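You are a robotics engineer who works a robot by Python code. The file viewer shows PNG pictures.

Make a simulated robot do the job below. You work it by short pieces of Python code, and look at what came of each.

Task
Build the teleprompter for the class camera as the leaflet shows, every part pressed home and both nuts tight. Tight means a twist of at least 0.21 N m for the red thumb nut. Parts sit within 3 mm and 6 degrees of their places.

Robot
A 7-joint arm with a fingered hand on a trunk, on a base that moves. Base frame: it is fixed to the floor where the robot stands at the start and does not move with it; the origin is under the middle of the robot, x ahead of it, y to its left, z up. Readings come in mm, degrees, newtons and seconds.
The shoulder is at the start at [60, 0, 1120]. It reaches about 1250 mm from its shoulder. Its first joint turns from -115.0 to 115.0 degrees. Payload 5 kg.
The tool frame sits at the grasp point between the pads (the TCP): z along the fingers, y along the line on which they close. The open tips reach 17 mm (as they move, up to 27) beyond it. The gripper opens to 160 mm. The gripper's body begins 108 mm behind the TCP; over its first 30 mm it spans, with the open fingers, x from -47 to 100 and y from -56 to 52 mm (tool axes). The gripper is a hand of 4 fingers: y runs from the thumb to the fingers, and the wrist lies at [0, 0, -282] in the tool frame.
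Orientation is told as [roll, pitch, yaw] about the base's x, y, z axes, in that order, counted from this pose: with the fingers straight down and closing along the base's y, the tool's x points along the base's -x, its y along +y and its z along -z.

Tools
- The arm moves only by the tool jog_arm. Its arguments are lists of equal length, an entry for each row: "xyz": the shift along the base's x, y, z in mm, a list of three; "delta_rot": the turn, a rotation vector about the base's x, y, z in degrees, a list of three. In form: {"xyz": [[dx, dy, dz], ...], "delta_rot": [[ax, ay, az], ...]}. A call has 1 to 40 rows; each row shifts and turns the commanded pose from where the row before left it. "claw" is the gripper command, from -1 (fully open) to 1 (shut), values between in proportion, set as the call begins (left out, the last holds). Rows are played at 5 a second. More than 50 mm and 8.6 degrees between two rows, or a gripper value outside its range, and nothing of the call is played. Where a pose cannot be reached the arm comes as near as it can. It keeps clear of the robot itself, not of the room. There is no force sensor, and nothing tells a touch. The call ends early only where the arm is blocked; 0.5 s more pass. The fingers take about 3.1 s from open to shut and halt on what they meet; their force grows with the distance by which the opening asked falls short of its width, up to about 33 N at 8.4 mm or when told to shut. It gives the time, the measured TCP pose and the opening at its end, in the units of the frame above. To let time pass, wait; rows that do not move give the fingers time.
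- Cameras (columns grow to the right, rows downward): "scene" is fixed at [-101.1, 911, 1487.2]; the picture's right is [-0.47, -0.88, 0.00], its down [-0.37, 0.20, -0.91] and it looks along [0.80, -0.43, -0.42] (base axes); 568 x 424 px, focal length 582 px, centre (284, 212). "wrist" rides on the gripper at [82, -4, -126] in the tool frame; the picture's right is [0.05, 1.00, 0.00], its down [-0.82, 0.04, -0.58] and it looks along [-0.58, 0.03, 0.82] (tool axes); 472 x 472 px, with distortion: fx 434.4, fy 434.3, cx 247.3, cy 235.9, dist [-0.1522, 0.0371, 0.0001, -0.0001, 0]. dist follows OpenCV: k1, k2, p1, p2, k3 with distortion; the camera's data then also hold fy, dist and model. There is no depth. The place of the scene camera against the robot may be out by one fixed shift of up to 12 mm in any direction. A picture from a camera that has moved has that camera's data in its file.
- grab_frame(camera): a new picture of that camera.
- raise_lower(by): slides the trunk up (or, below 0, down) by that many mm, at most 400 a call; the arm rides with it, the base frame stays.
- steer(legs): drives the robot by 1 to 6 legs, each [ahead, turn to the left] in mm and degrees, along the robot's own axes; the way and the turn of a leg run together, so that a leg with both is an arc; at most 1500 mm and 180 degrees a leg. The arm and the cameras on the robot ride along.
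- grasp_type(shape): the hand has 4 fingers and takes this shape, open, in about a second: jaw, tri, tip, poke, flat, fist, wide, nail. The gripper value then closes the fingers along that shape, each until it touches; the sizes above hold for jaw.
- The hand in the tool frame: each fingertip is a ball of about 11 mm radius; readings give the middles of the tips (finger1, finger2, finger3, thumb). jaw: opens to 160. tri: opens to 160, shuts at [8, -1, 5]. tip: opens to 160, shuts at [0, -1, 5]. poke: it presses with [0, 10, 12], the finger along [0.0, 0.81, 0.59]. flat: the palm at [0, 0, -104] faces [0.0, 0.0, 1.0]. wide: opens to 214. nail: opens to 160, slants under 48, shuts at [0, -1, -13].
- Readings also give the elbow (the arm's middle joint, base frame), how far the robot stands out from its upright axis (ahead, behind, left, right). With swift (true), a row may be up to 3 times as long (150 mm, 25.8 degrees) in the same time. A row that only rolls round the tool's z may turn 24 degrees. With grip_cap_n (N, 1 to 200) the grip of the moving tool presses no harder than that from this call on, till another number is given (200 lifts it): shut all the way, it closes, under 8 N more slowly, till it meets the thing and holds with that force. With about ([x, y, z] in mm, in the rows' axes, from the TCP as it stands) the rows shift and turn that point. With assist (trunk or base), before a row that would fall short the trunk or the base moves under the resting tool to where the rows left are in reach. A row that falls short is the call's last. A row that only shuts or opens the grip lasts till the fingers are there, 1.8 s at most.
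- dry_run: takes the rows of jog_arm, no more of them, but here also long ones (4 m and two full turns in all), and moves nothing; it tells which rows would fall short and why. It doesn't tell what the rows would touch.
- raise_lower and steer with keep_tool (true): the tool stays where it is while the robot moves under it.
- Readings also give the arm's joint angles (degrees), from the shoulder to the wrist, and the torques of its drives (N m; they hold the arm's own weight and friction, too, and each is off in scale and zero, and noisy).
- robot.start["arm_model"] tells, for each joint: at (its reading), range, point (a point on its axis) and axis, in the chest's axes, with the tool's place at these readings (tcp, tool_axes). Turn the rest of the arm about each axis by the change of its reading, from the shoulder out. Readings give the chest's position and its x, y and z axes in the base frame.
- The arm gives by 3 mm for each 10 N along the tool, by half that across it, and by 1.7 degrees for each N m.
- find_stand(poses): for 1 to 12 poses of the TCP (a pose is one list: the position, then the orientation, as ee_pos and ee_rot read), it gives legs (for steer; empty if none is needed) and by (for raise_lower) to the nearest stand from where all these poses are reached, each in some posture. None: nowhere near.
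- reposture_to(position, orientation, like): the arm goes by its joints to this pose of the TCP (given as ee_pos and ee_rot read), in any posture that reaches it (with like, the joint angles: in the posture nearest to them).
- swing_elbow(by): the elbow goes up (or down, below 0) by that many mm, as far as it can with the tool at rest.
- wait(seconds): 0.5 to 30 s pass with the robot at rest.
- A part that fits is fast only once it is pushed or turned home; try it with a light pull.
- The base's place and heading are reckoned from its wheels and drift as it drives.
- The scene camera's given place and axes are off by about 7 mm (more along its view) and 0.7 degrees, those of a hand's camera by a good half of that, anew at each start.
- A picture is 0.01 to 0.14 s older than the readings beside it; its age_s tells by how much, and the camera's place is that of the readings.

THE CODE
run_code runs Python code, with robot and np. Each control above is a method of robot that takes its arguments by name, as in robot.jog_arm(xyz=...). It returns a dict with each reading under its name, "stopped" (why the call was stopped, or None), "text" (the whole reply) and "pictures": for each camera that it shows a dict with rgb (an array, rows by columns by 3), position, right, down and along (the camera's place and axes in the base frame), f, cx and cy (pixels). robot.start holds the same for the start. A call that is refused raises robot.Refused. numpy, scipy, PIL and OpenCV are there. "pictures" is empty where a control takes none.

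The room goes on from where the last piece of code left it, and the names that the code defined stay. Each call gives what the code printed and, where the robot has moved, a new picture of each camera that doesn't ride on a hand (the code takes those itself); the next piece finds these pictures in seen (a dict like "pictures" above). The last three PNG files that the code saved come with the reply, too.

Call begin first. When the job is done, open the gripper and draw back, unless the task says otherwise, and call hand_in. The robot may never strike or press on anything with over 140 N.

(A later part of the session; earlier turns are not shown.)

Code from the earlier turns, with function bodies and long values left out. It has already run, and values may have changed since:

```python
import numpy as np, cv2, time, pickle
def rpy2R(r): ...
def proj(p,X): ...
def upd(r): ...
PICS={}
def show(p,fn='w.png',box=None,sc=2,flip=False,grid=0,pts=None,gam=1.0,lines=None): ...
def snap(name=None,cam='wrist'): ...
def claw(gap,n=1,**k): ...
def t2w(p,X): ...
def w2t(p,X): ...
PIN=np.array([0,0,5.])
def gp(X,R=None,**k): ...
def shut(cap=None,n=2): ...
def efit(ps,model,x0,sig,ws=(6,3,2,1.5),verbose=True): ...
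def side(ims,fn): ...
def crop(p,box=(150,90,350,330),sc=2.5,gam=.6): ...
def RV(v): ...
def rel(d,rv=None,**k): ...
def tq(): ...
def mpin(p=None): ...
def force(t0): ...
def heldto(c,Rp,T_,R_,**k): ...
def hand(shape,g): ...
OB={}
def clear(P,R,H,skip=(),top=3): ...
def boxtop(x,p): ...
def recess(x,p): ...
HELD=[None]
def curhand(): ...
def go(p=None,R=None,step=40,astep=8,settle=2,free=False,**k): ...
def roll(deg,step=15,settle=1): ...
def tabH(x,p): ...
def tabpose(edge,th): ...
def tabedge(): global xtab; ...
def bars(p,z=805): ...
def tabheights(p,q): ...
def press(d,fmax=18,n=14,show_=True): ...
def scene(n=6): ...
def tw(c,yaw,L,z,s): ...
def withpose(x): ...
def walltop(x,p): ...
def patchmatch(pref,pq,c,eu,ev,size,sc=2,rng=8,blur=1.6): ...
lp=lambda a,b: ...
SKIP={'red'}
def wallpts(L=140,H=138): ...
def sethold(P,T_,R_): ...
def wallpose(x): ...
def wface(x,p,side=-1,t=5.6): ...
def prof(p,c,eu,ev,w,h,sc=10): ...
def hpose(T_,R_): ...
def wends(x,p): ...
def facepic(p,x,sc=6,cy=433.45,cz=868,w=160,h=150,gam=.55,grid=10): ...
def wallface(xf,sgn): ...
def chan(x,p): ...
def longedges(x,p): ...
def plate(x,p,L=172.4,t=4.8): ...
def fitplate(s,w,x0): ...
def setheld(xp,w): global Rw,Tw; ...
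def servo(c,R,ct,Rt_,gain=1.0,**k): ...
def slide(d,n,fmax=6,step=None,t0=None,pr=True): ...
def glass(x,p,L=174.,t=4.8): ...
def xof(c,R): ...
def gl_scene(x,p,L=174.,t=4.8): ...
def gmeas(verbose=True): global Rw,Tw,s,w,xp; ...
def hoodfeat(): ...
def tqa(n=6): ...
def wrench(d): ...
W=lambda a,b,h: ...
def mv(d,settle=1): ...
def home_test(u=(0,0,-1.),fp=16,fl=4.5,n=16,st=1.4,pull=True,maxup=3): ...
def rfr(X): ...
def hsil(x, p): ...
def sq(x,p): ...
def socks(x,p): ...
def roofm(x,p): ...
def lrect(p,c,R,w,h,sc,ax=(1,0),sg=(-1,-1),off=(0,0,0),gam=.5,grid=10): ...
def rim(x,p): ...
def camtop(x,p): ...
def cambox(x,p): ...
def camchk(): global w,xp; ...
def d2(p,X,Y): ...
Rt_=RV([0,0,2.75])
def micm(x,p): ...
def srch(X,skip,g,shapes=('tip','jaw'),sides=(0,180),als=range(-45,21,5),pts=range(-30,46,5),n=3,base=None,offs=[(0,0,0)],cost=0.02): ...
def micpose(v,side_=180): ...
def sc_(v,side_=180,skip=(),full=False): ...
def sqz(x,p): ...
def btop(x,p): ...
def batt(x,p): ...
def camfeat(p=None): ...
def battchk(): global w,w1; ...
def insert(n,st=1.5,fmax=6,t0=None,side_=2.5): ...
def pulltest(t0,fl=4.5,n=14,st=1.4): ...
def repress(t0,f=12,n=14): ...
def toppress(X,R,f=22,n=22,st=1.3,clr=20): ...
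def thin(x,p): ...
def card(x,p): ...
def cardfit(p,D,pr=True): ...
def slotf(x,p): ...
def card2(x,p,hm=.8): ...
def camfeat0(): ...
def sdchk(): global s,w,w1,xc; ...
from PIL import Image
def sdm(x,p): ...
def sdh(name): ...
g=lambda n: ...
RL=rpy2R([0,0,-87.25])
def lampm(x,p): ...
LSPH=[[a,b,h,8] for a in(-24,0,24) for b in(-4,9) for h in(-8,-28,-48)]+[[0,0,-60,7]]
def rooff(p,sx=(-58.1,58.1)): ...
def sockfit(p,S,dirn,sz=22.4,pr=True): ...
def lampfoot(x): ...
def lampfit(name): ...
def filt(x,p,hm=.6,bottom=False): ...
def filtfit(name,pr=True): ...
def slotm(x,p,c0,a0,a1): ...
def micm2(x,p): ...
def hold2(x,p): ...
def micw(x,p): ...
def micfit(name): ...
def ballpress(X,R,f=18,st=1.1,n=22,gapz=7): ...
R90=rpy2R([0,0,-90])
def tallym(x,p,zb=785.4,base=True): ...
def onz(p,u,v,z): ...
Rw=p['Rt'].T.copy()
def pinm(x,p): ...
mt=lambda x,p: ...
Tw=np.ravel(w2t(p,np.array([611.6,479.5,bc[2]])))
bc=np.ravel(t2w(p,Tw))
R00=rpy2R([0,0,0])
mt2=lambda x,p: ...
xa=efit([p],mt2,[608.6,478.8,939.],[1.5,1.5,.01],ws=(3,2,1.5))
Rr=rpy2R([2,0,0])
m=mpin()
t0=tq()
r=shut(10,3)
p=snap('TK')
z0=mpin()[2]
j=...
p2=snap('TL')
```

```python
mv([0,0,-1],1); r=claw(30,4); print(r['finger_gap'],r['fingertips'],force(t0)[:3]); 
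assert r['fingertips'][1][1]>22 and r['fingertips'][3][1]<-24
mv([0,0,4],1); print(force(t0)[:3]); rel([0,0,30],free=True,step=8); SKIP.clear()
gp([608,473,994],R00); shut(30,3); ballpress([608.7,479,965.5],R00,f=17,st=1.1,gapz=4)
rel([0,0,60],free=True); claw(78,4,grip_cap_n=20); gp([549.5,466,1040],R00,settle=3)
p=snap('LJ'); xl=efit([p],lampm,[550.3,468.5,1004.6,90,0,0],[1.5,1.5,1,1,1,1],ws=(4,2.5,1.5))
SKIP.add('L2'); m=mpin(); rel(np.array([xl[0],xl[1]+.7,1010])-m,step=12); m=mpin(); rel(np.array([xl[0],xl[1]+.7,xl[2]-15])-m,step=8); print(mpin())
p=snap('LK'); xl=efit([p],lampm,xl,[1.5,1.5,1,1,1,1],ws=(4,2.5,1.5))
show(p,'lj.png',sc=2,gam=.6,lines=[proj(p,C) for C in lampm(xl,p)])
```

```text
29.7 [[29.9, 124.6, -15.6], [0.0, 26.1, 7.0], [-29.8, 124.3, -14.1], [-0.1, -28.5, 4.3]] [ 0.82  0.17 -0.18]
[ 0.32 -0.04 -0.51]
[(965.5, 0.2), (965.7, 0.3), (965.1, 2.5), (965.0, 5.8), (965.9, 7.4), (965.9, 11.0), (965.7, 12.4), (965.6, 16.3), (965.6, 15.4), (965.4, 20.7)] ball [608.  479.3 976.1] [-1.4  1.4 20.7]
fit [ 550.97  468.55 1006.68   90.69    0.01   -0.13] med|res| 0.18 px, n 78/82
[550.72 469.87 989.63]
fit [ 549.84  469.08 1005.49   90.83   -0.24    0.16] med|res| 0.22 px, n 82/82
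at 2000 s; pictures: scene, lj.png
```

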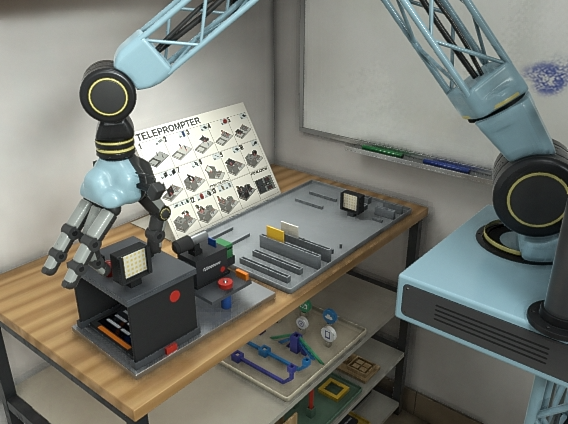

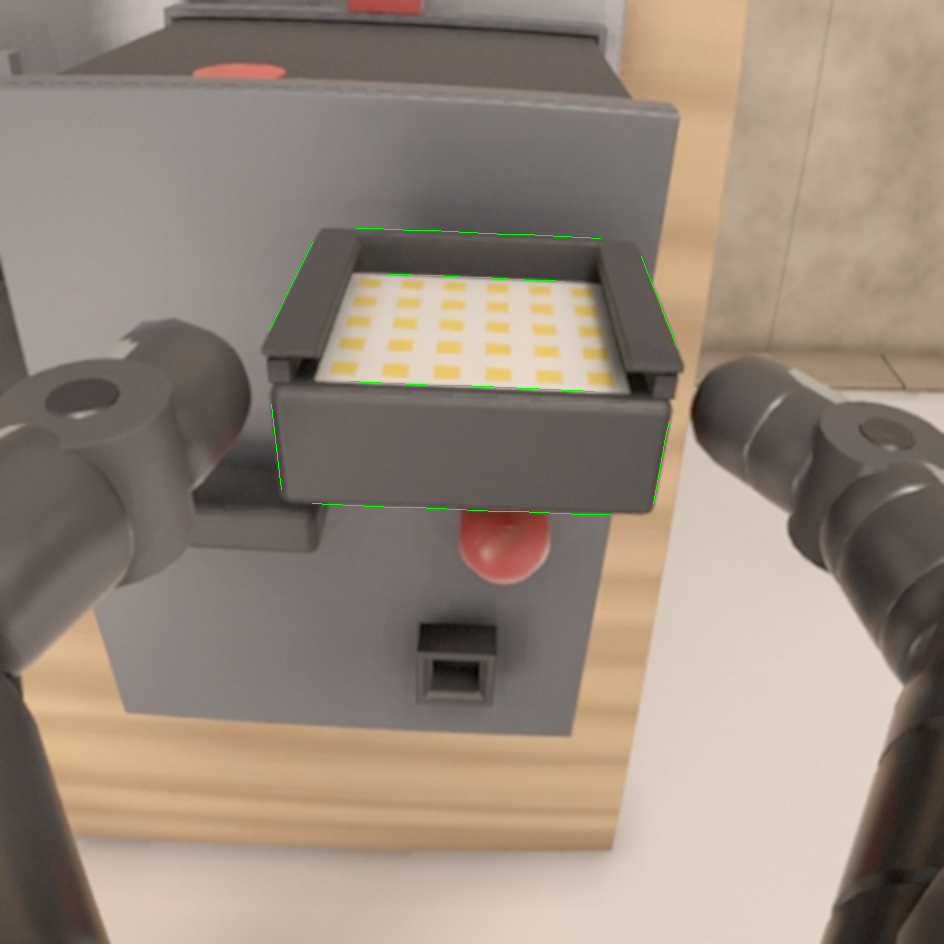

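```python
t0=tq(); r=shut(12,3); r=shut(30,3); print(r['finger_gap'],r['fingertips'],force(t0)[:3])
ok=True
for i in range(7):
    mv([0,0,2.5]); f=force(t0); print(mpin().round(1),f[:3].round(1))
    if f[2]<-6: ok=False; break
if ok:
    rel([0,0,22],free=True,step=10); OB.pop('L2'); SKIP.clear()
    p=snap('LL'); xg=efit([p],lampm,xof(np.ravel(t2w(p,w2t(PICS['LK'],xl[:3]))),RV([0,0,90.5])),[1,1,1,1,2,2],ws=(4,2.5,1.5)); setheld(xg,p); sethold(LSPH,Tw,Rw)
    heldto([550.3,466,1050],np.eye(3),Tw,Rw,settle=3)
    p,xg=lampfit('LM'); xs,C=sockfit(p,[550.3,468.3,950.7],[0,1,0])
    show(p,'lk.png',sc=2,gam=.6,lines=[proj(p,c) for c in C+lampm(xg,p)])
g=lambda n:(255*(PICS[n]['rgb']/255.)**1.2).astype(np.uint8)[::-1,::-1]
Image.fromarray(np.hstack([g('LF1_-35'),g('LF1_-115'),g('LF1_-195')])).resize((2124,708),Image.BICUBIC).save('leaf3.png')
```

```text
55.3 [[30.3, 96.6, 4.5], [0.0, 38.0, 6.1], [-30.0, 95.1, 4.0], [-0.2, -39.9, 4.5]] [ 1.15 -0.79 -1.96]
[550.8 470.1 993.4] [ 1.2 -0.9 -2.2]
[550.9 469.7 995.8] [ 1.1 -0.9 -1.9]
[550.4 469.3 997.6] [ 0.7 -1.5 -2.2]
[ 550.9  470.5 1000.5] [ 1.2 -0.6 -1.1]
[ 550.6  470.7 1001.9] [ 1.  -0.1 -1.8]
[ 551.1  470.  1005.2] [ 1.2 -0.6 -1. ]
[ 550.7  470.7 1007.8] [ 1.  -0.3 -1.9]
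fit [ 551.15  469.93 1044.88   90.66   -0.33    0.66] med|res| 0.17 px, n 82/82
held [  0.42  -0.05 -10.78] [179.64  -0.7   89.72]
lamp [ 551.97  468.1  1047.66    0.45   -0.22    0.08] foot [551.89 466.84 981.37]
fit [550.67 468.67] med|res| 0.18 px, n 20/20
at 2012 s; pictures: scene, lk.png
```

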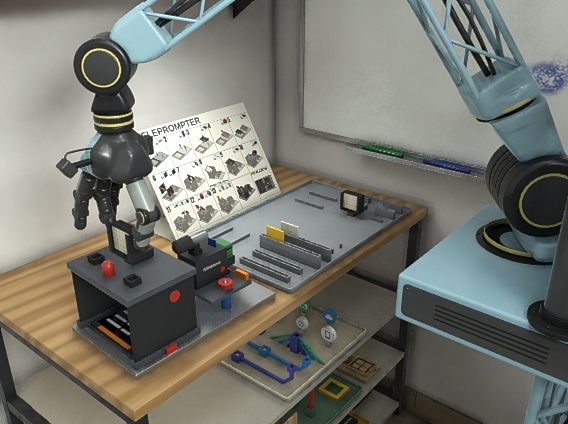

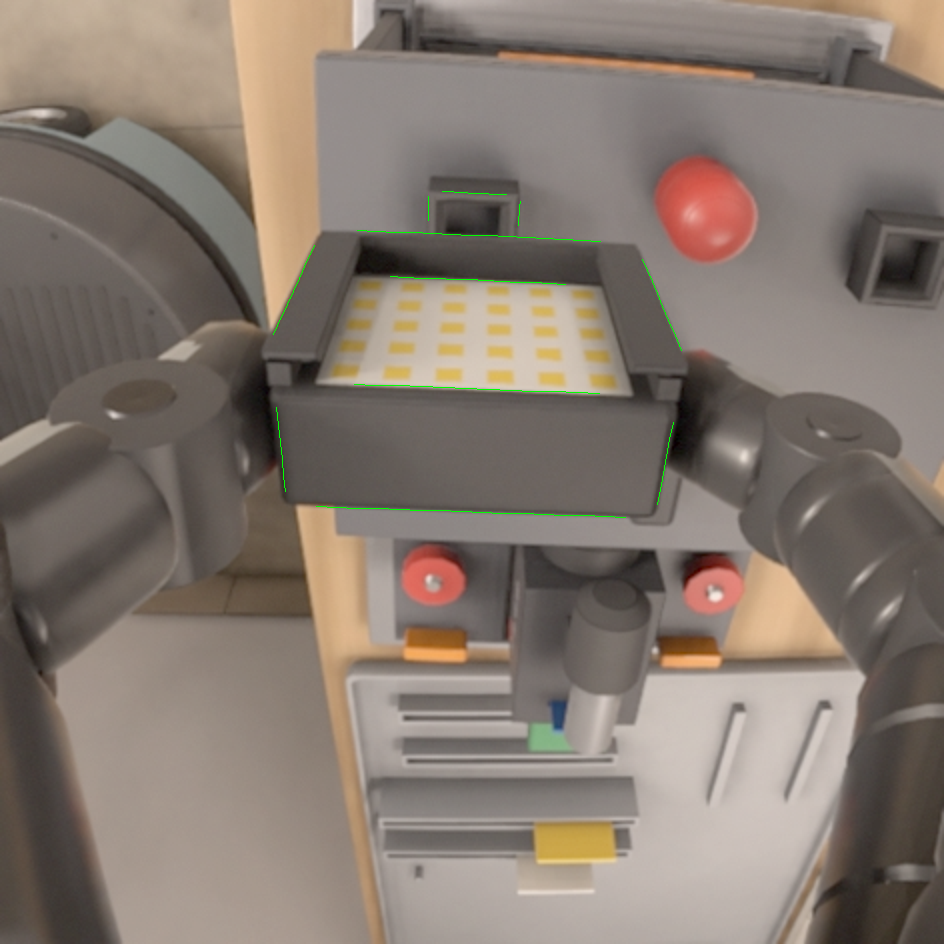

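```python
for i,n in enumerate(['LF1_-35','LF1_-115','LF1_-195']):
    Image.fromarray(PICS[n]['rgb'][::-1,::-1]).resize((944,944),Image.BICUBIC).save(f'lfz{i}.png')
```

```text
at 2012 s; pictures: lfz0.png, lfz1.png, lfz2.png
```

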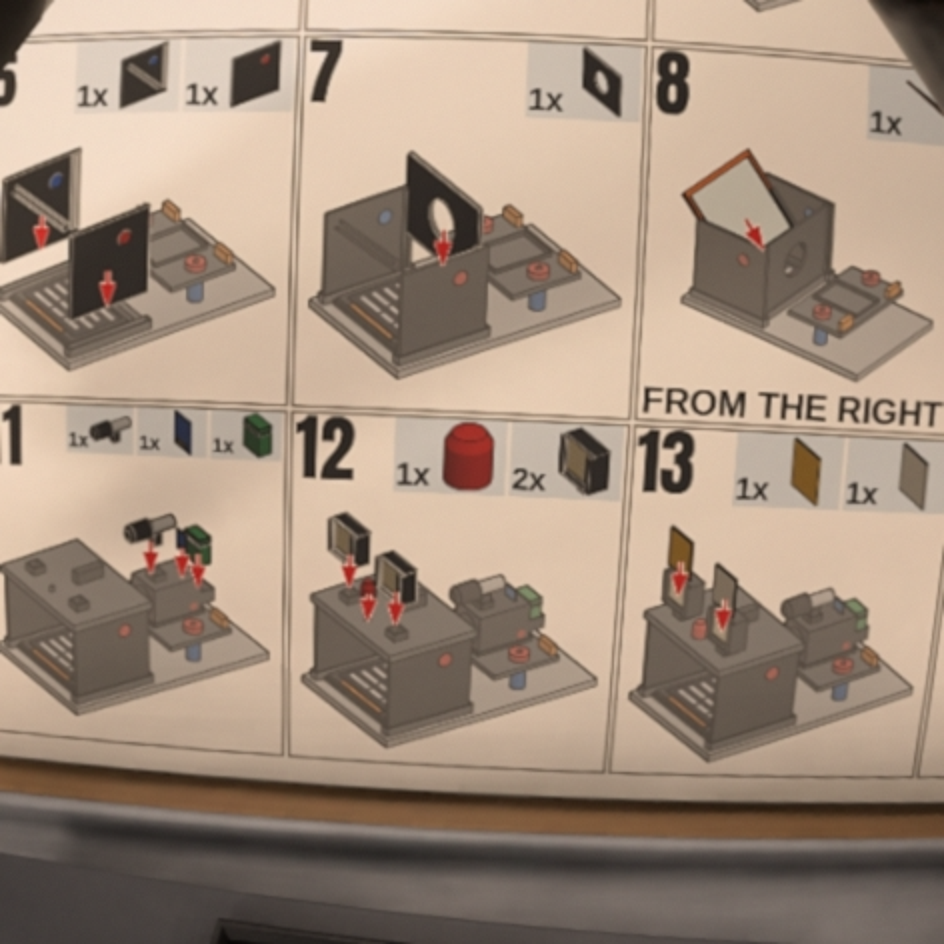

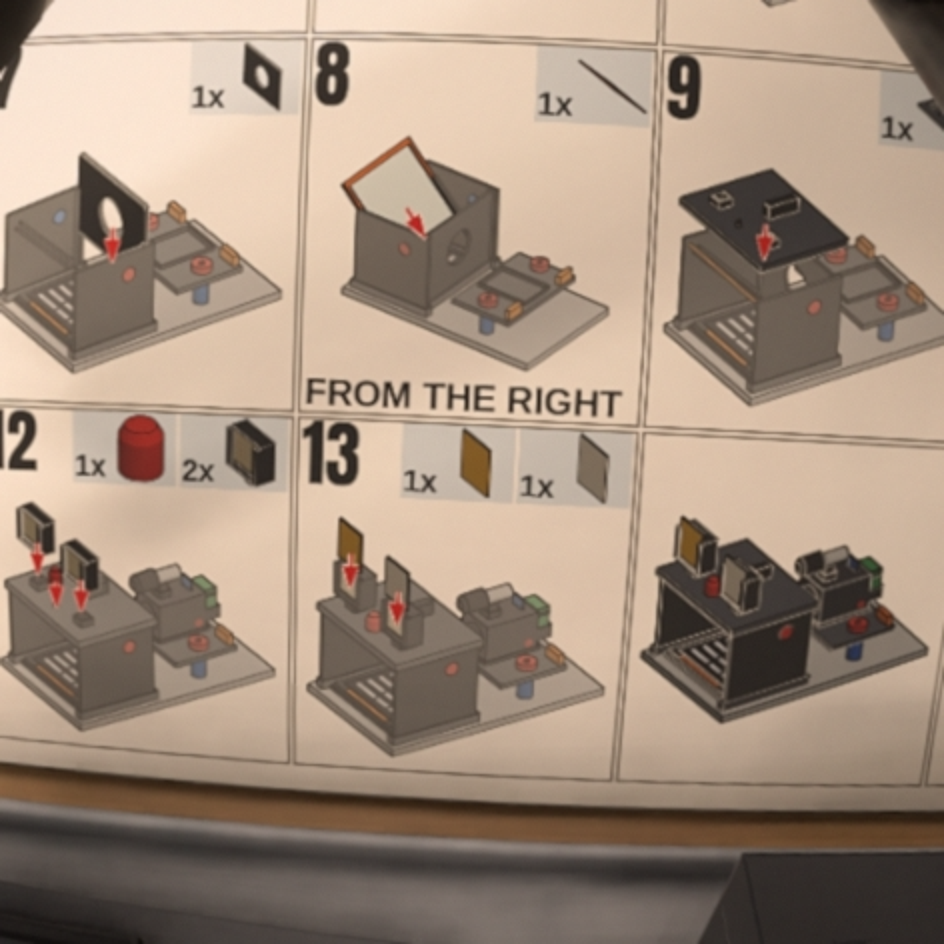

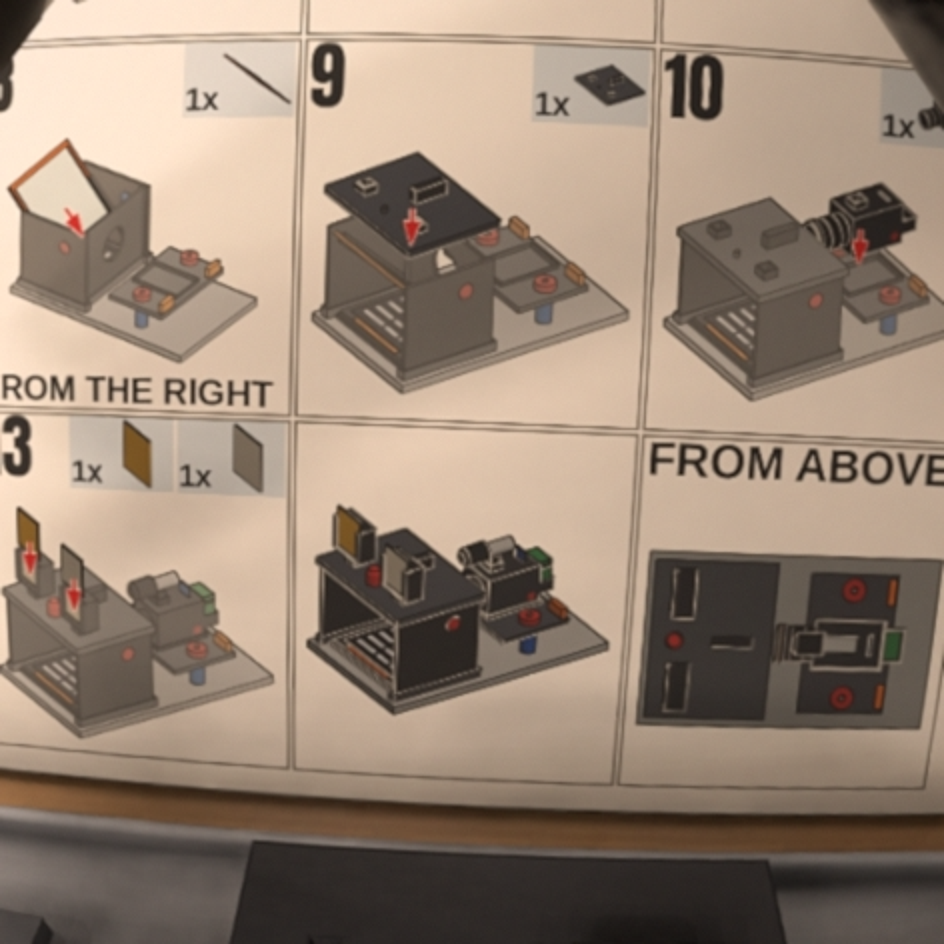

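```python
def lampfoot(x):
    c,R=wallpose(x); return c+R@np.array([0,-.3,-66.3])
def lampseat(S,xg,xs):
    f=lampfoot(xg); rel([xs[0]-f[0],xs[1]-f[1],967-f[2]],rv=[0,0,-xg[3]],free=True,step=8)
    p,xg=lampfit('LN'); xs,C=sockfit(p,[xs[0],xs[1],950.7],[0,1,0]); f=lampfoot(xg)
    rel([xs[0]-f[0],xs[1]-f[1],955.5-f[2]],free=True,step=6)
    t0=insert(15,st=1.4,fmax=5)
    z=hpose(Tw,Rw)[0][2]
    if z>1008.5: print('not down',z); return t0,False
    for i in range(10):
        mv([0,0,-1.3]); f=force(t0); print('press',hpose(Tw,Rw)[0].round(1),f[:3].round(1))
        if f[2]>21: break
    mv([0,0,0],2)
    for j in range(18):
        mv([0,0,1.2]); f=force(t0); z=hpose(Tw,Rw)[0]
        if f[2]<4: print('up',z.round(1),f[:3].round(1))
        if f[2]<-3.2 or z[2]>1009: break
    repress(t0,19)
    return t0,True
t0,ok=lampseat([550.3,468.3],xg,xs)
```

```text
lamp [ 551.23  469.7  1034.05   -0.19   -0.27    0.56] foot [550.59 469.09 967.76]
fit [550.83 468.82] med|res| 0.09 px, n 15/20
[ 549.8  468.5 1019.4] [ 0.1  0.3 -0.7]
[ 550.7  469.5 1018.4] [-0.1  0.5 -0.5]
[ 550.7  469.2 1017.7] [-0.   0.9 -1.2]
[ 550.1  467.8 1015.6] [-0.3  1.  -0.3]
[ 548.3  469.  1014.5] [ 0.5  0.6 -0.1]
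[ 550.4  468.3 1013.6] [-0.7  1.3 -0.9]
[ 549.2  468.8 1011.8] [-0.7  0.9 -0.2]
[ 550.1  468.7 1010.2] [ 0.1  1.2 -0.2]
[ 549.2  468.8 1007.7] [-0.3  1.2 -1.1]
[ 549.7  468.8 1006.5] [-0.5  1.4  0.2]
[ 550.8  468.9 1005.9] [-0.5  1.4  0.2]
[ 551.9  469.2 1005.2] [1.6 3.3 2.3]
[ 552.   469.4 1005. ] [-0.5  0.1  7. ]
press [ 552.   469.4 1004.9] [-0.2  0.5  8.7]
press [ 551.9  469.4 1004.8] [-0.4 -0.2 11.6]
press [ 551.8  469.3 1004.7] [-0.2  0.1 13. ]
press [ 548.8  470.8 1004.1] [-1.1  1.3 15.3]
press [ 548.7  470.9 1003.8] [-0.7 -0.1 20.7]
press [ 548.7  470.9 1003.6] [-2.2  0.8 21.3]
up [ 548.9  470.8 1004.4] [-0.7  0.2  0.8]
up [ 550.1  467.1 1006.2] [-0.5  0.4 -2.4]
up [ 550.2  468.6 1007.2] [ 0.6  0.2 -1. ]
up [ 550.6  469.1 1008.1] [ 0.2 -0.3 -4.3]
repress [550.7 468.8 988.1] 22.6
at 2038 s; pictures: scene
```

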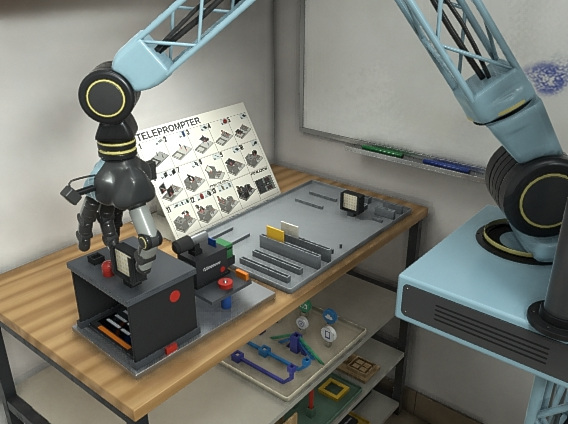

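```python
mv([0,0,0],2); print(hpose(Tw,Rw),force(t0)[:3])
p,xa=lampfit('LO'); n=0
for j in range(8):
    mv([0,0,.9],2); n+=1; f=force(t0); z=hpose(Tw,Rw)[0]; print('up',z.round(1),f[:3].round(1))
    if f[2]<-4 or z[2]>1009: break
p2,xb2=lampfit('LP')
side([crop(p,(120,0,400,300),2.6),crop(p2,(120,0,400,300),2.6)],'ll.png')
```

```text
(array([ 550.12,  469.96, 1004.88]), array([-0.17, -0.11, -0.32])) [-0.44  0.56 -2.19]
lamp [ 550.12  469.35 1004.85    0.03    0.08   -0.32] foot [550.49 469.14 938.55]
up [ 550.1  470.  1004.9] [-0.4  0.6 -1.9]
up [ 551.   468.9 1008.1] [ 0.2  0.1 -3.7]
up [ 550.6  469.2 1008.1] [ 0.   0.  -3.5]
up [ 550.6  469.3 1007.9] [-0.  -1.1 -2.9]
up [ 550.7  469.2 1009.5] [-0.5 -2.  -3.5]
lamp [ 550.75  467.95 1008.93    0.1     0.9     0.06] foot [550.68 468.69 942.64]
at 2043 s; pictures: scene, ll.png
```

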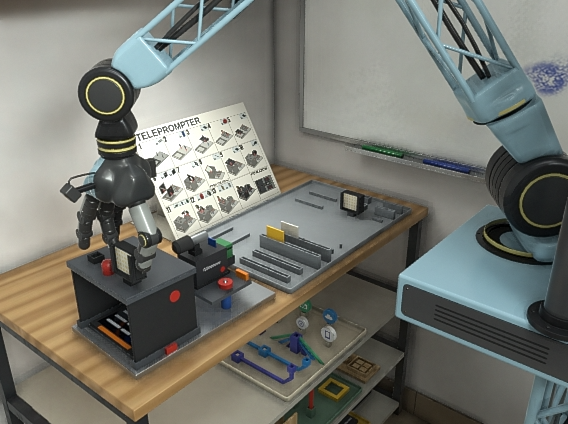

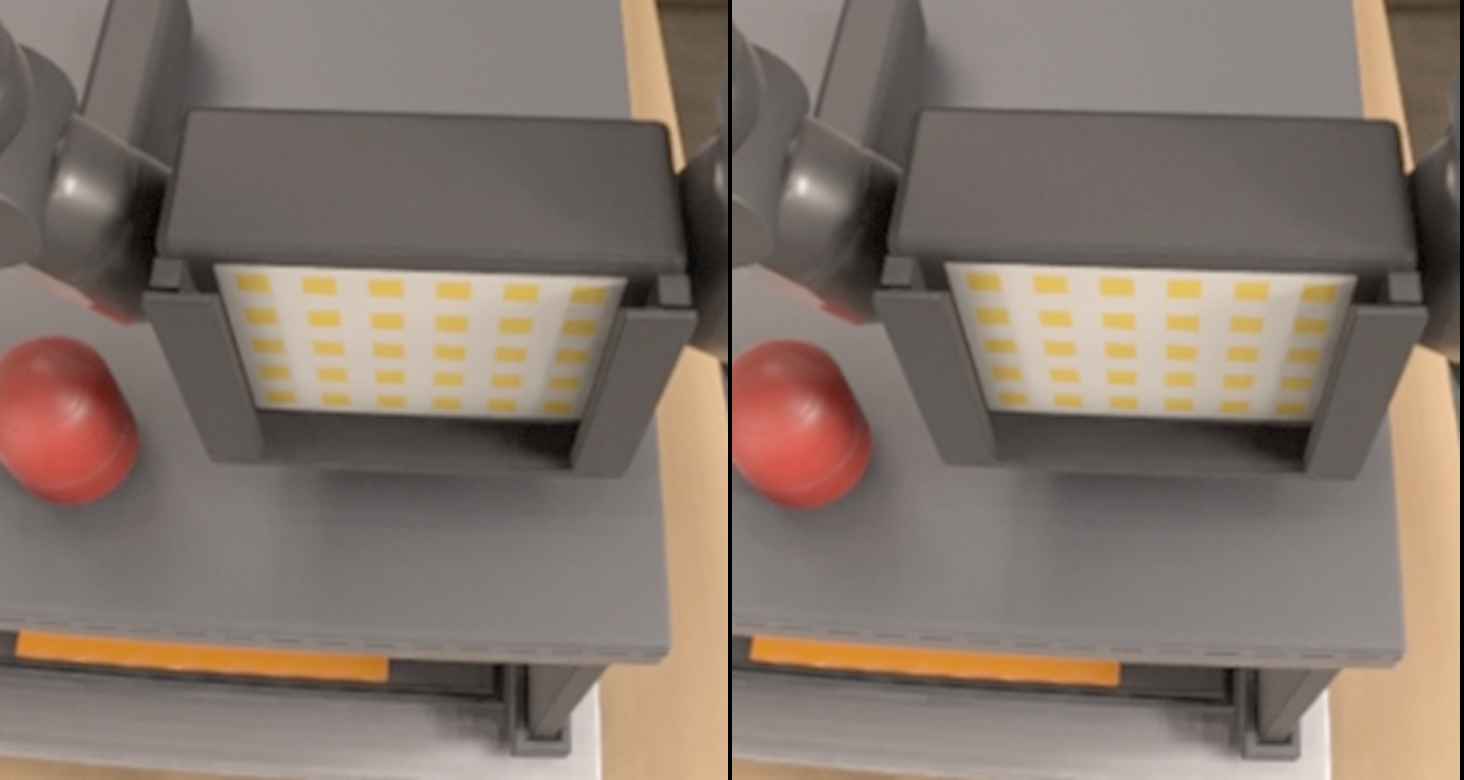

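```python
def sc_avg(n=4):
    return np.mean([robot.grab_frame(camera='scene')['pictures']['scene']['rgb'].astype(float) for _ in range(n)],0)
SA=sc_avg(); pa=snap('LQ')
for j in range(10):
    mv([0,0,-1.2],1); f=force(t0); print('down',hpose(Tw,Rw)[0].round(1),f[:3].round(1))
    if f[2]>3: break
mv([0,0,0],2); SB=sc_avg(); pb=snap('LR')
z=lambda A:cv2.resize((255*(A[215:385,55:235]/255)**.55).astype(np.uint8),None,fx=4,fy=4,interpolation=cv2.INTER_CUBIC)
Dd=np.clip(128+(SA-SB)*4,0,255)
side([z(SA),z(SB)],'lm.png'); Image.fromarray(cv2.resize(Dd[190:385,55:290].astype(np.uint8),None,fx=4,fy=4,interpolation=cv2.INTER_CUBIC)).save('ln.png')
```

```text
down [ 550.8  469.2 1009.5] [-0.9 -2.3 -2.9]
down [ 550.7  467.7 1007. ] [ 0.5  0.4 -1.8]
down [ 549.4  469.5 1006.1] [-0.1  0.9 -2.8]
down [ 550.   469.4 1005.1] [0.9 1.7 0.2]
down [ 550.2  469.4 1005. ] [-1.   1.6  2. ]
down [ 550.   469.5 1004.9] [0.1 0.5 4.7]
at 2046 s; pictures: scene, lm.png, ln.png
```

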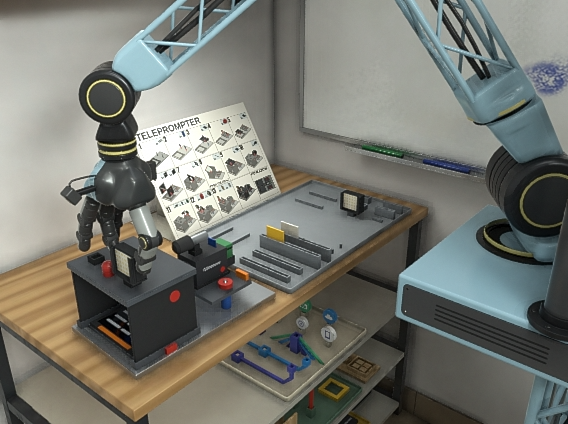

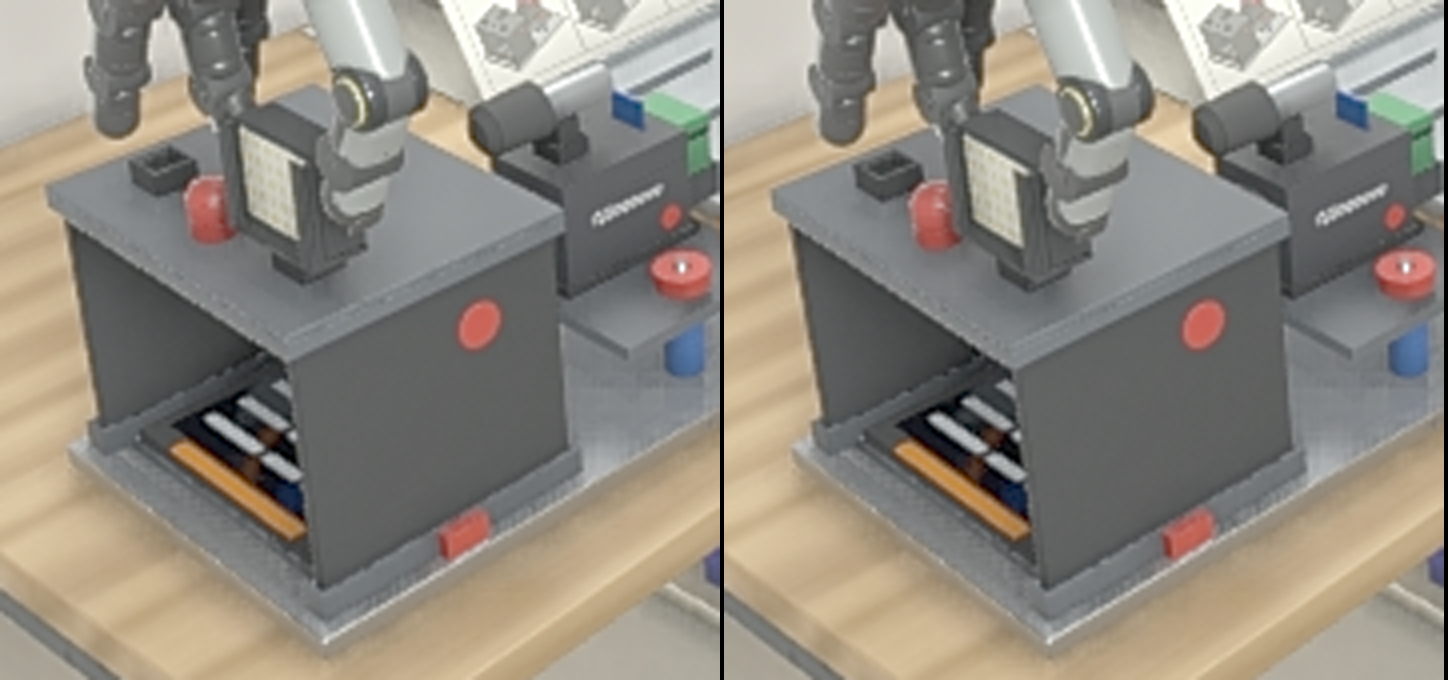

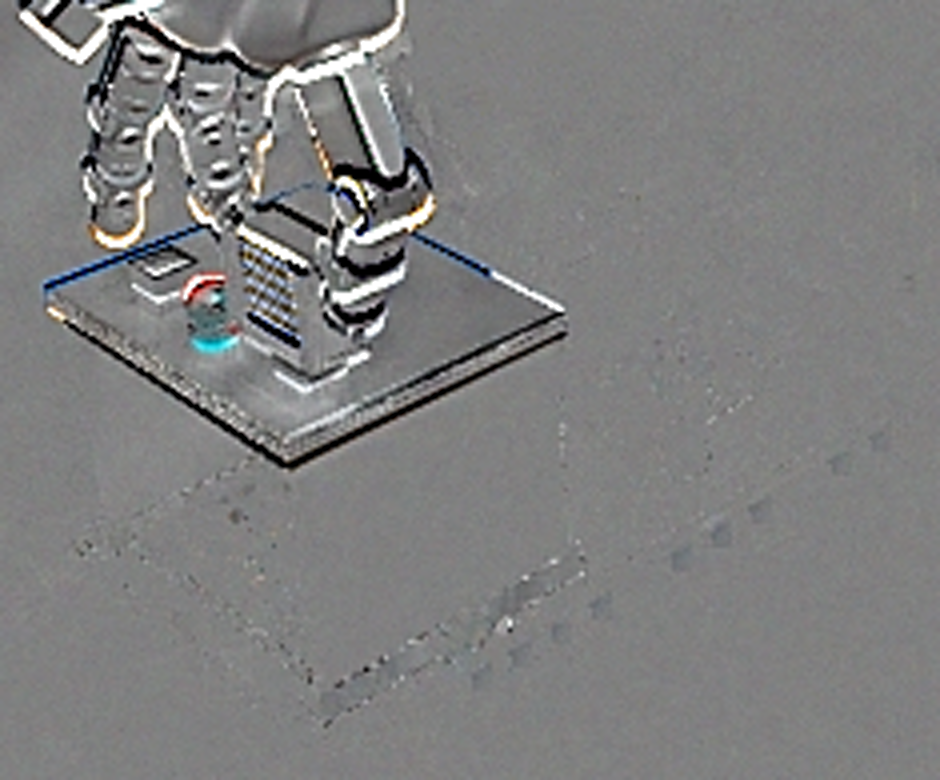

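```python
repress(t0,15)
r=claw(78,5); print(r['finger_gap'],r['fingertips'],force(t0)[:3]); HELD[0]=None
assert r['fingertips'][1][1]>45 and r['fingertips'][3][1]<-46
rel([0,0,45],free=True,step=12)
OB['L2']=(np.array([550.3,471.3,976.5]),np.array([31.5,14.3,28.]),np.eye(3))
gp([590,400,1060],R90); upd(robot.grasp_type(shape='jaw')); claw(30,8)
X=np.array([608.4,405,953.5]); print(clear(X-R90@PIN,R90,hand('jaw',30),{'roofH'},4))
gp([607,403,990],R90,settle=3); p=snap('RA'); 
xh=efit([p],boxtop,[608.4,408.4,957.5,13,50,0],[1.5,1.5,.01,1,1,.5],ws=(3,2,1.5))
show(p,'ra.png',sc=2,gam=.6,lines=[proj(p,C) for C in boxtop(xh,p)])
```

```text
repress [550.2 468.4 988.5] 18.2
77.7 [[30.1, 124.8, -15.0], [-0.2, 50.1, 6.1], [-30.2, 124.6, -14.8], [-0.2, -52.4, 4.8]] [ 0.13  0.56 -0.05]
[(np.float64(3.6), 'roof', 'f1'), (np.float64(7.5), 'back', 'f3'), (np.float64(16.4), 'sockF', 'f1'), (np.float64(25.0), 'tally', 'f1')]
fit [607.92 408.88 957.5   13.01  48.29   0.12] med|res| 0.10 px, n 46/48
at 2062 s; pictures: scene, ra.png
```

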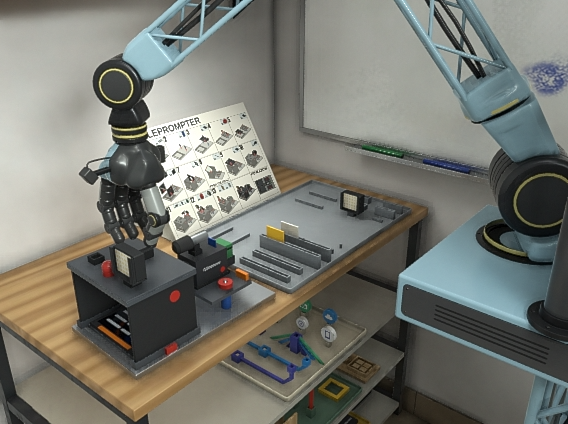

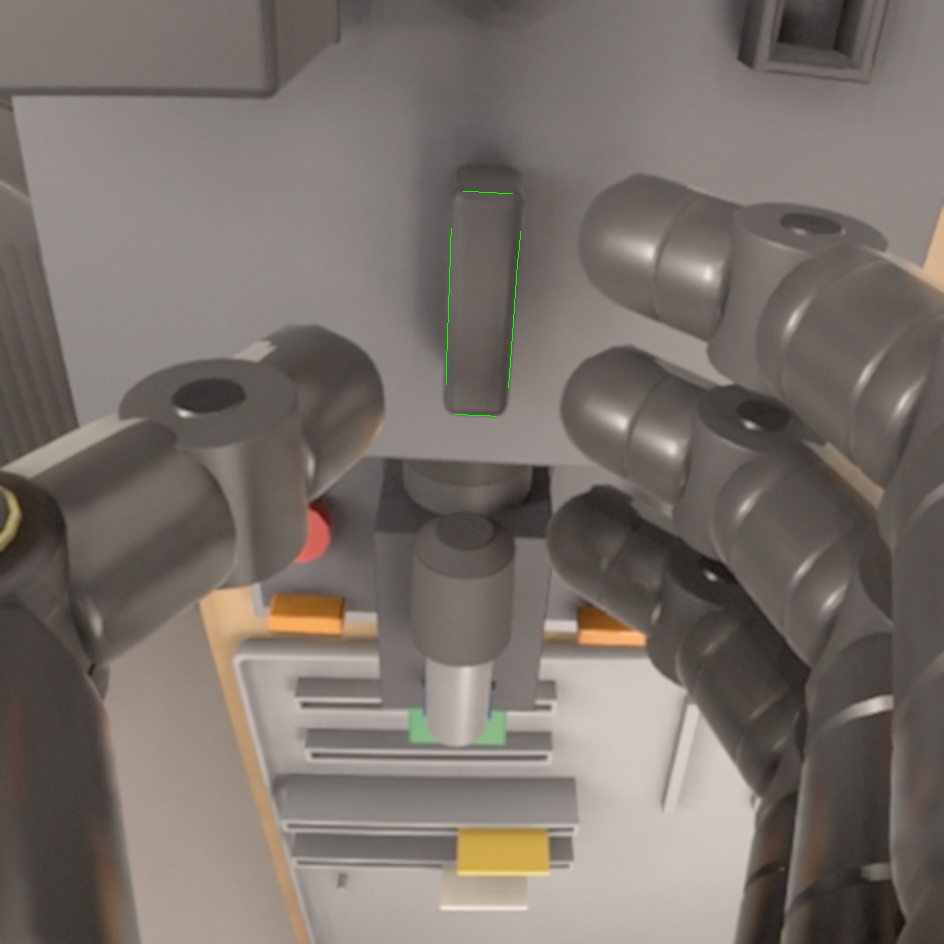

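```python
r=shut(30,3); print(r['fingertips'])
ballpress([608.1,420,957.8],R90,f=32,st=1.4,n=24,gapz=4)
rel([0,0,12],free=True); claw(30,4); SKIP.add('roofH')
m=mpin(); rel(np.array([608.5,410,962])-m,step=8); m=mpin(); rel(np.array([608.5,410,956])-m,step=4,free=True); t0=tq()
for i in range(5):
    mv([0,0,-1.0]); f=force(t0)
    if f[2]>2.5 or mpin()[2]<953: break
print(mpin(),f[:3]); mv([0,0,1.0],2); t0=tq(); r=shut(25,3); print(r['finger_gap'],r['fingertips'],force(t0)[:3])
for j in range(3):
    f=force(t0)
    if abs(f[1])>1.8 or abs(f[0])>1.8: mv([np.clip(f[0]*.25,-1,1),np.clip(f[1]*.25,-1,1),0],2); print('side',force(t0)[:3].round(1))
SB=sc_avg(); z0=mpin()[2]
for j in range(9):
    mv([0,0,.8],2); f=force(t0); d=mpin()[2]-z0; print(round(d,1),f[:3].round(1))
    if f[2]<-6.5 or d>3: break
SA=sc_avg(); Dd=np.clip(128+(SA-SB)*4,0,255); Image.fromarray(cv2.resize(Dd[190:385,55:290].astype(np.uint8),None,fx=4,fy=4,interpolation=cv2.INTER_CUBIC)).save('rb.png')
mv([0,0,-.8*(j+1)],2); print(force(t0)[:3])
```

```text
[[29.3, -6.0, 0.7], [0.0, 11.0, 7.3], [-30.0, -5.3, 0.9], [-0.2, -5.0, 1.8]]
[(961.5, 2.3), (961.3, 5.1), (960.9, 10.3), (960.8, 11.8), (960.7, 14.7), (960.3, 16.8), (960.0, 22.0), (959.8, 25.3), (959.6, 26.8), (959.5, 30.5), (959.5, 33.4)] ball [611.  420.9 970.2] [ 0.2 -0.6 33.4]
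[607.96 409.61 953.33] [1.72 1.5  3.03]
9.8 [[30.0, 13.2, 5.6], [-0.1, 15.4, 5.6], [-30.0, 14.3, 6.5], [0.1, -15.3, 3.2]] [ 1.15  1.34 -1.79]
0.3 [-0.7 -1.2 -9.7]
[-1.61 -2.38 -7.27]
at 2093 s; pictures: scene, rb.png
```

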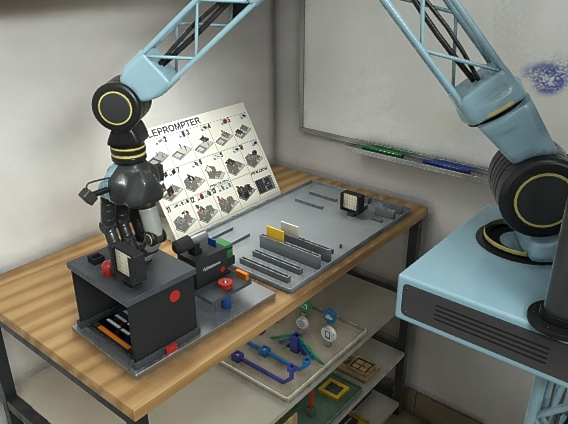

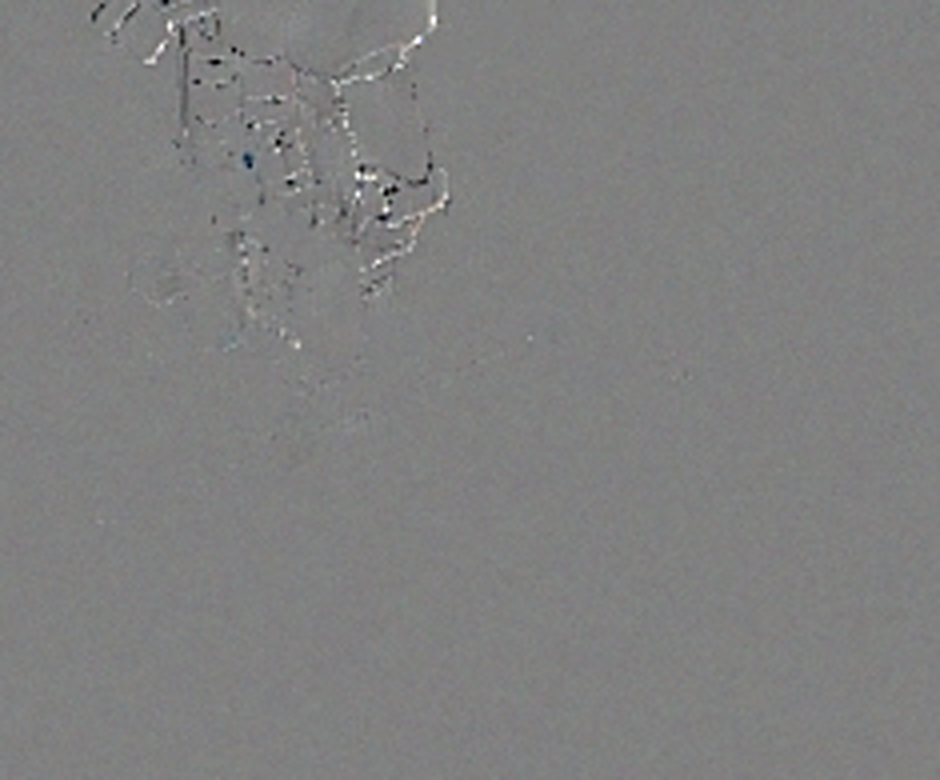

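```python
for i in range(8):
    mv([0,0,-1.3]); f=force(t0); print(mpin().round(1),f[:3].round(1))
    if f[2]>8: break
for i in range(6):
    mv([0,0,1.2]); f=force(t0)
    if f[2]<2: break
r=claw(30,4); print(r['finger_gap'],r['fingertips'],force(t0)[:3])
assert r['fingertips'][1][1]>22 and r['fingertips'][3][1]<-23
mv([0,0,5],2); print('free',force(t0)[:3]); mv([0,0,2],2); print('free',force(t0)[:3]); mv([0,0,-2],2); print('free',force(t0)[:3])
rel([0,0,60],free=True,step=15); SKIP.clear()
```

```text
[608.3 409.9 952.4] [-2.  -2.7 -4.1]
[608.2 409.1 952.8] [2.9 1.4 5.7]
[608.2 409.  952.8] [2.9 2.  7.3]
[608.3 409.  953.4] [3.6 1.1 9.2]
29.6 [[29.6, 24.5, 5.8], [-0.1, 25.8, 5.3], [-29.9, 25.6, 6.4], [-0.5, -27.0, 4.2]] [ 2.43 -0.14  3.54]
free [ 0.2  -0.31 -1.24]
free [-0.46  0.12  0.08]
free [ 0.21 -0.39 -0.77]
at 2103 s; pictures: scene
```

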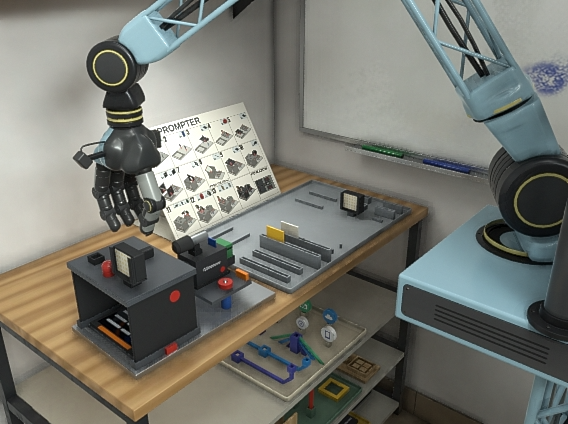

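```python
gp([610,250,1040],R90); gp([615,0,1010],RL); upd(robot.grasp_type(shape='tip')); claw(78,6,grip_cap_n=20)
gp([622,-250,960],RL); gp([623,-297,905],RL,settle=3)
p=snap('LS'); xl=efit([p],lampm,[624.2,-296,851.6,2.8,0,0],[2,2,1,1,.5,.5],ws=(4,2.5,1.5))
SKIP.update({'L1','L1lip'}); m=mpin(); rel(np.array([xl[0]+.7,xl[1],870])-m,step=15); m=mpin(); rel(np.array([xl[0]+.7,xl[1],837])-m,step=10); print(mpin())
p=snap('LT'); xl=efit([p],lampm,xl,[1.5,1.5,1,1,1,1],ws=(4,2.5,1.5))
show(p,'lo.png',sc=2,gam=.6,lines=[proj(p,C) for C in lampm(xl,p)])
```

```text
fit [ 624.26 -295.01  853.05    2.89    0.24   -0.05] med|res| 0.22 px, n 80/82
[ 625.44 -294.76  836.38]
fit [ 623.94 -295.16  852.1     2.9    -0.36    0.06] med|res| 0.13 px, n 81/82
at 2116 s; pictures: scene, lo.png
```

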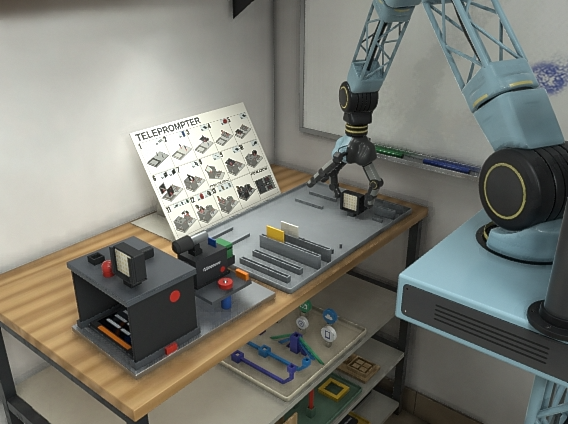

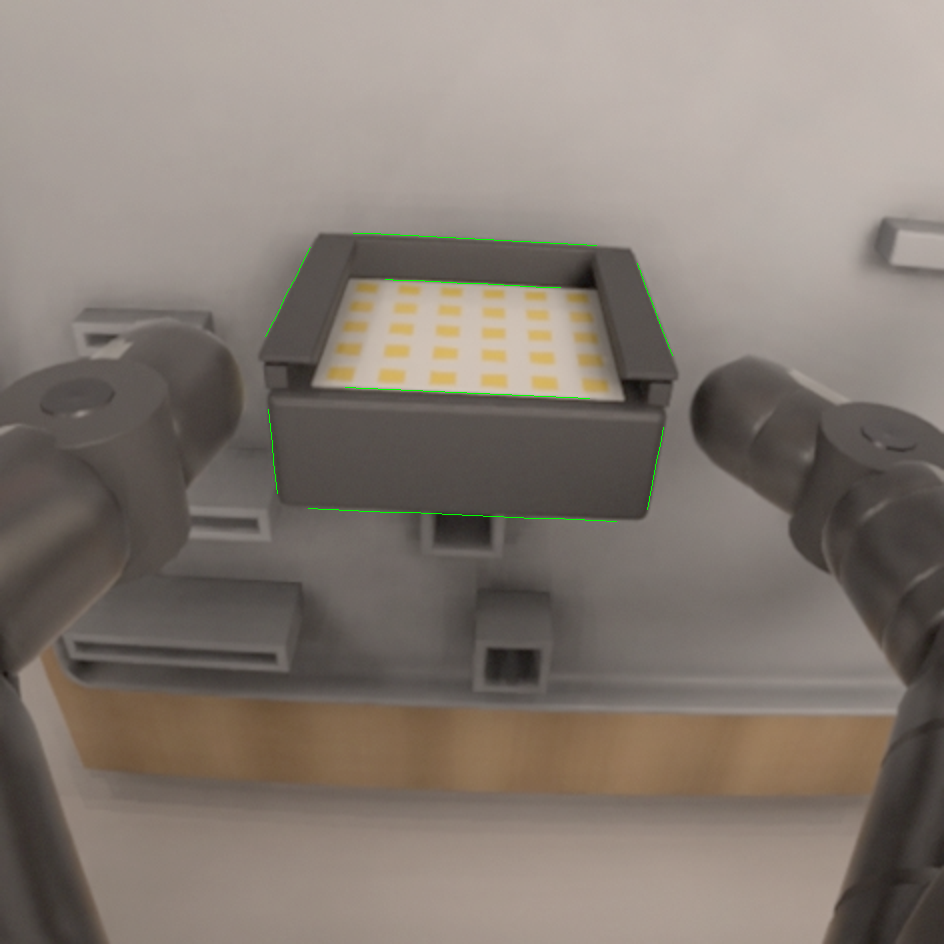

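```python
t0=tq(); r=shut(12,3); r=shut(30,3); print(r['finger_gap'],r['fingertips'],force(t0)[:3])
for i in range(6):
    mv([0,0,4]); f=force(t0); print(mpin().round(1),f[:3].round(1))
    assert f[2]>-8
mv([0,0,0],1); p=snap('LU'); xg=efit([p],lampm,xof(np.ravel(t2w(p,w2t(PICS['LT'],xl[:3]))),RV([0,0,2.8])),[1,1,1,1,2,2],ws=(4,2.5,1.5)); setheld(xg,p); sethold(LSPH,Tw,Rw)
for k in('L1','L1lip'): OB.pop(k)
SKIP.clear(); rel([0,0,60],step=20,free=True)
heldto([630,-200,1010],Rt_,Tw,Rw); heldto([650,100,1060],np.eye(3),Tw,Rw); heldto([668,380,1060],np.eye(3),Tw,Rw); heldto([665,465,1050],np.eye(3),Tw,Rw,settle=3)
p,xg=lampfit('LV'); setheld(xg,p); xs,C=sockfit(p,[666.5,468.3,950.7],[0,1,0])
show(p,'lp.png',sc=2,gam=.6,lines=[proj(p,c) for c in C+lampm(xg,p)])
Rk=Rw.T; Pk=np.array([666.5,468.6,1004.5])-Rk@Tw; print(clear(Pk,Rk,hand('tip',78),(),4))
```

```text
55.6 [[30.1, 94.6, 4.8], [-0.5, 37.9, 5.6], [-30.8, 95.3, 4.1], [-0.5, -40.5, 4.1]] [-0.11 -0.25 -0.04]
[ 626.3 -295.1  840.2] [ 0.3 -0.   1.1]
[ 626.2 -294.9  845.3] [-0.4  0.1  1.6]
[ 625.9 -295.9  849.1] [ 0.1  0.9 -1. ]
[ 626.3 -295.8  853.6] [-0.5  0.3  0.6]
[ 626.3 -295.8  856.9] [-0.1  0.4  1.1]
[ 625.  -295.3  861.2] [-0.4  0.9  0.3]
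fit [ 624.59 -296.01  877.5     2.82   -0.28    0.7 ] med|res| 0.16 px, n 81/82
held [ -0.46  -0.68 -10.99] [179.71  -0.78  90.  ]
lamp [ 665.02  466.04 1046.78    0.33    0.14    0.2 ] foot [664.79 465.89 980.48]
held [ -0.69  -0.48 -10.6 ] [179.81  -0.89  90.05]
fit [665.97 467.63] med|res| 0.08 px, n 20/20
[(np.float64(11.6), 'tally', 'thumb'), (np.float64(15.0), 'L2', 'thumb'), (np.float64(35.3), 'roofH', 'thumb'), (np.float64(38.4), 'roof', 'thumb')]
at 2133 s; pictures: scene, lp.png
```

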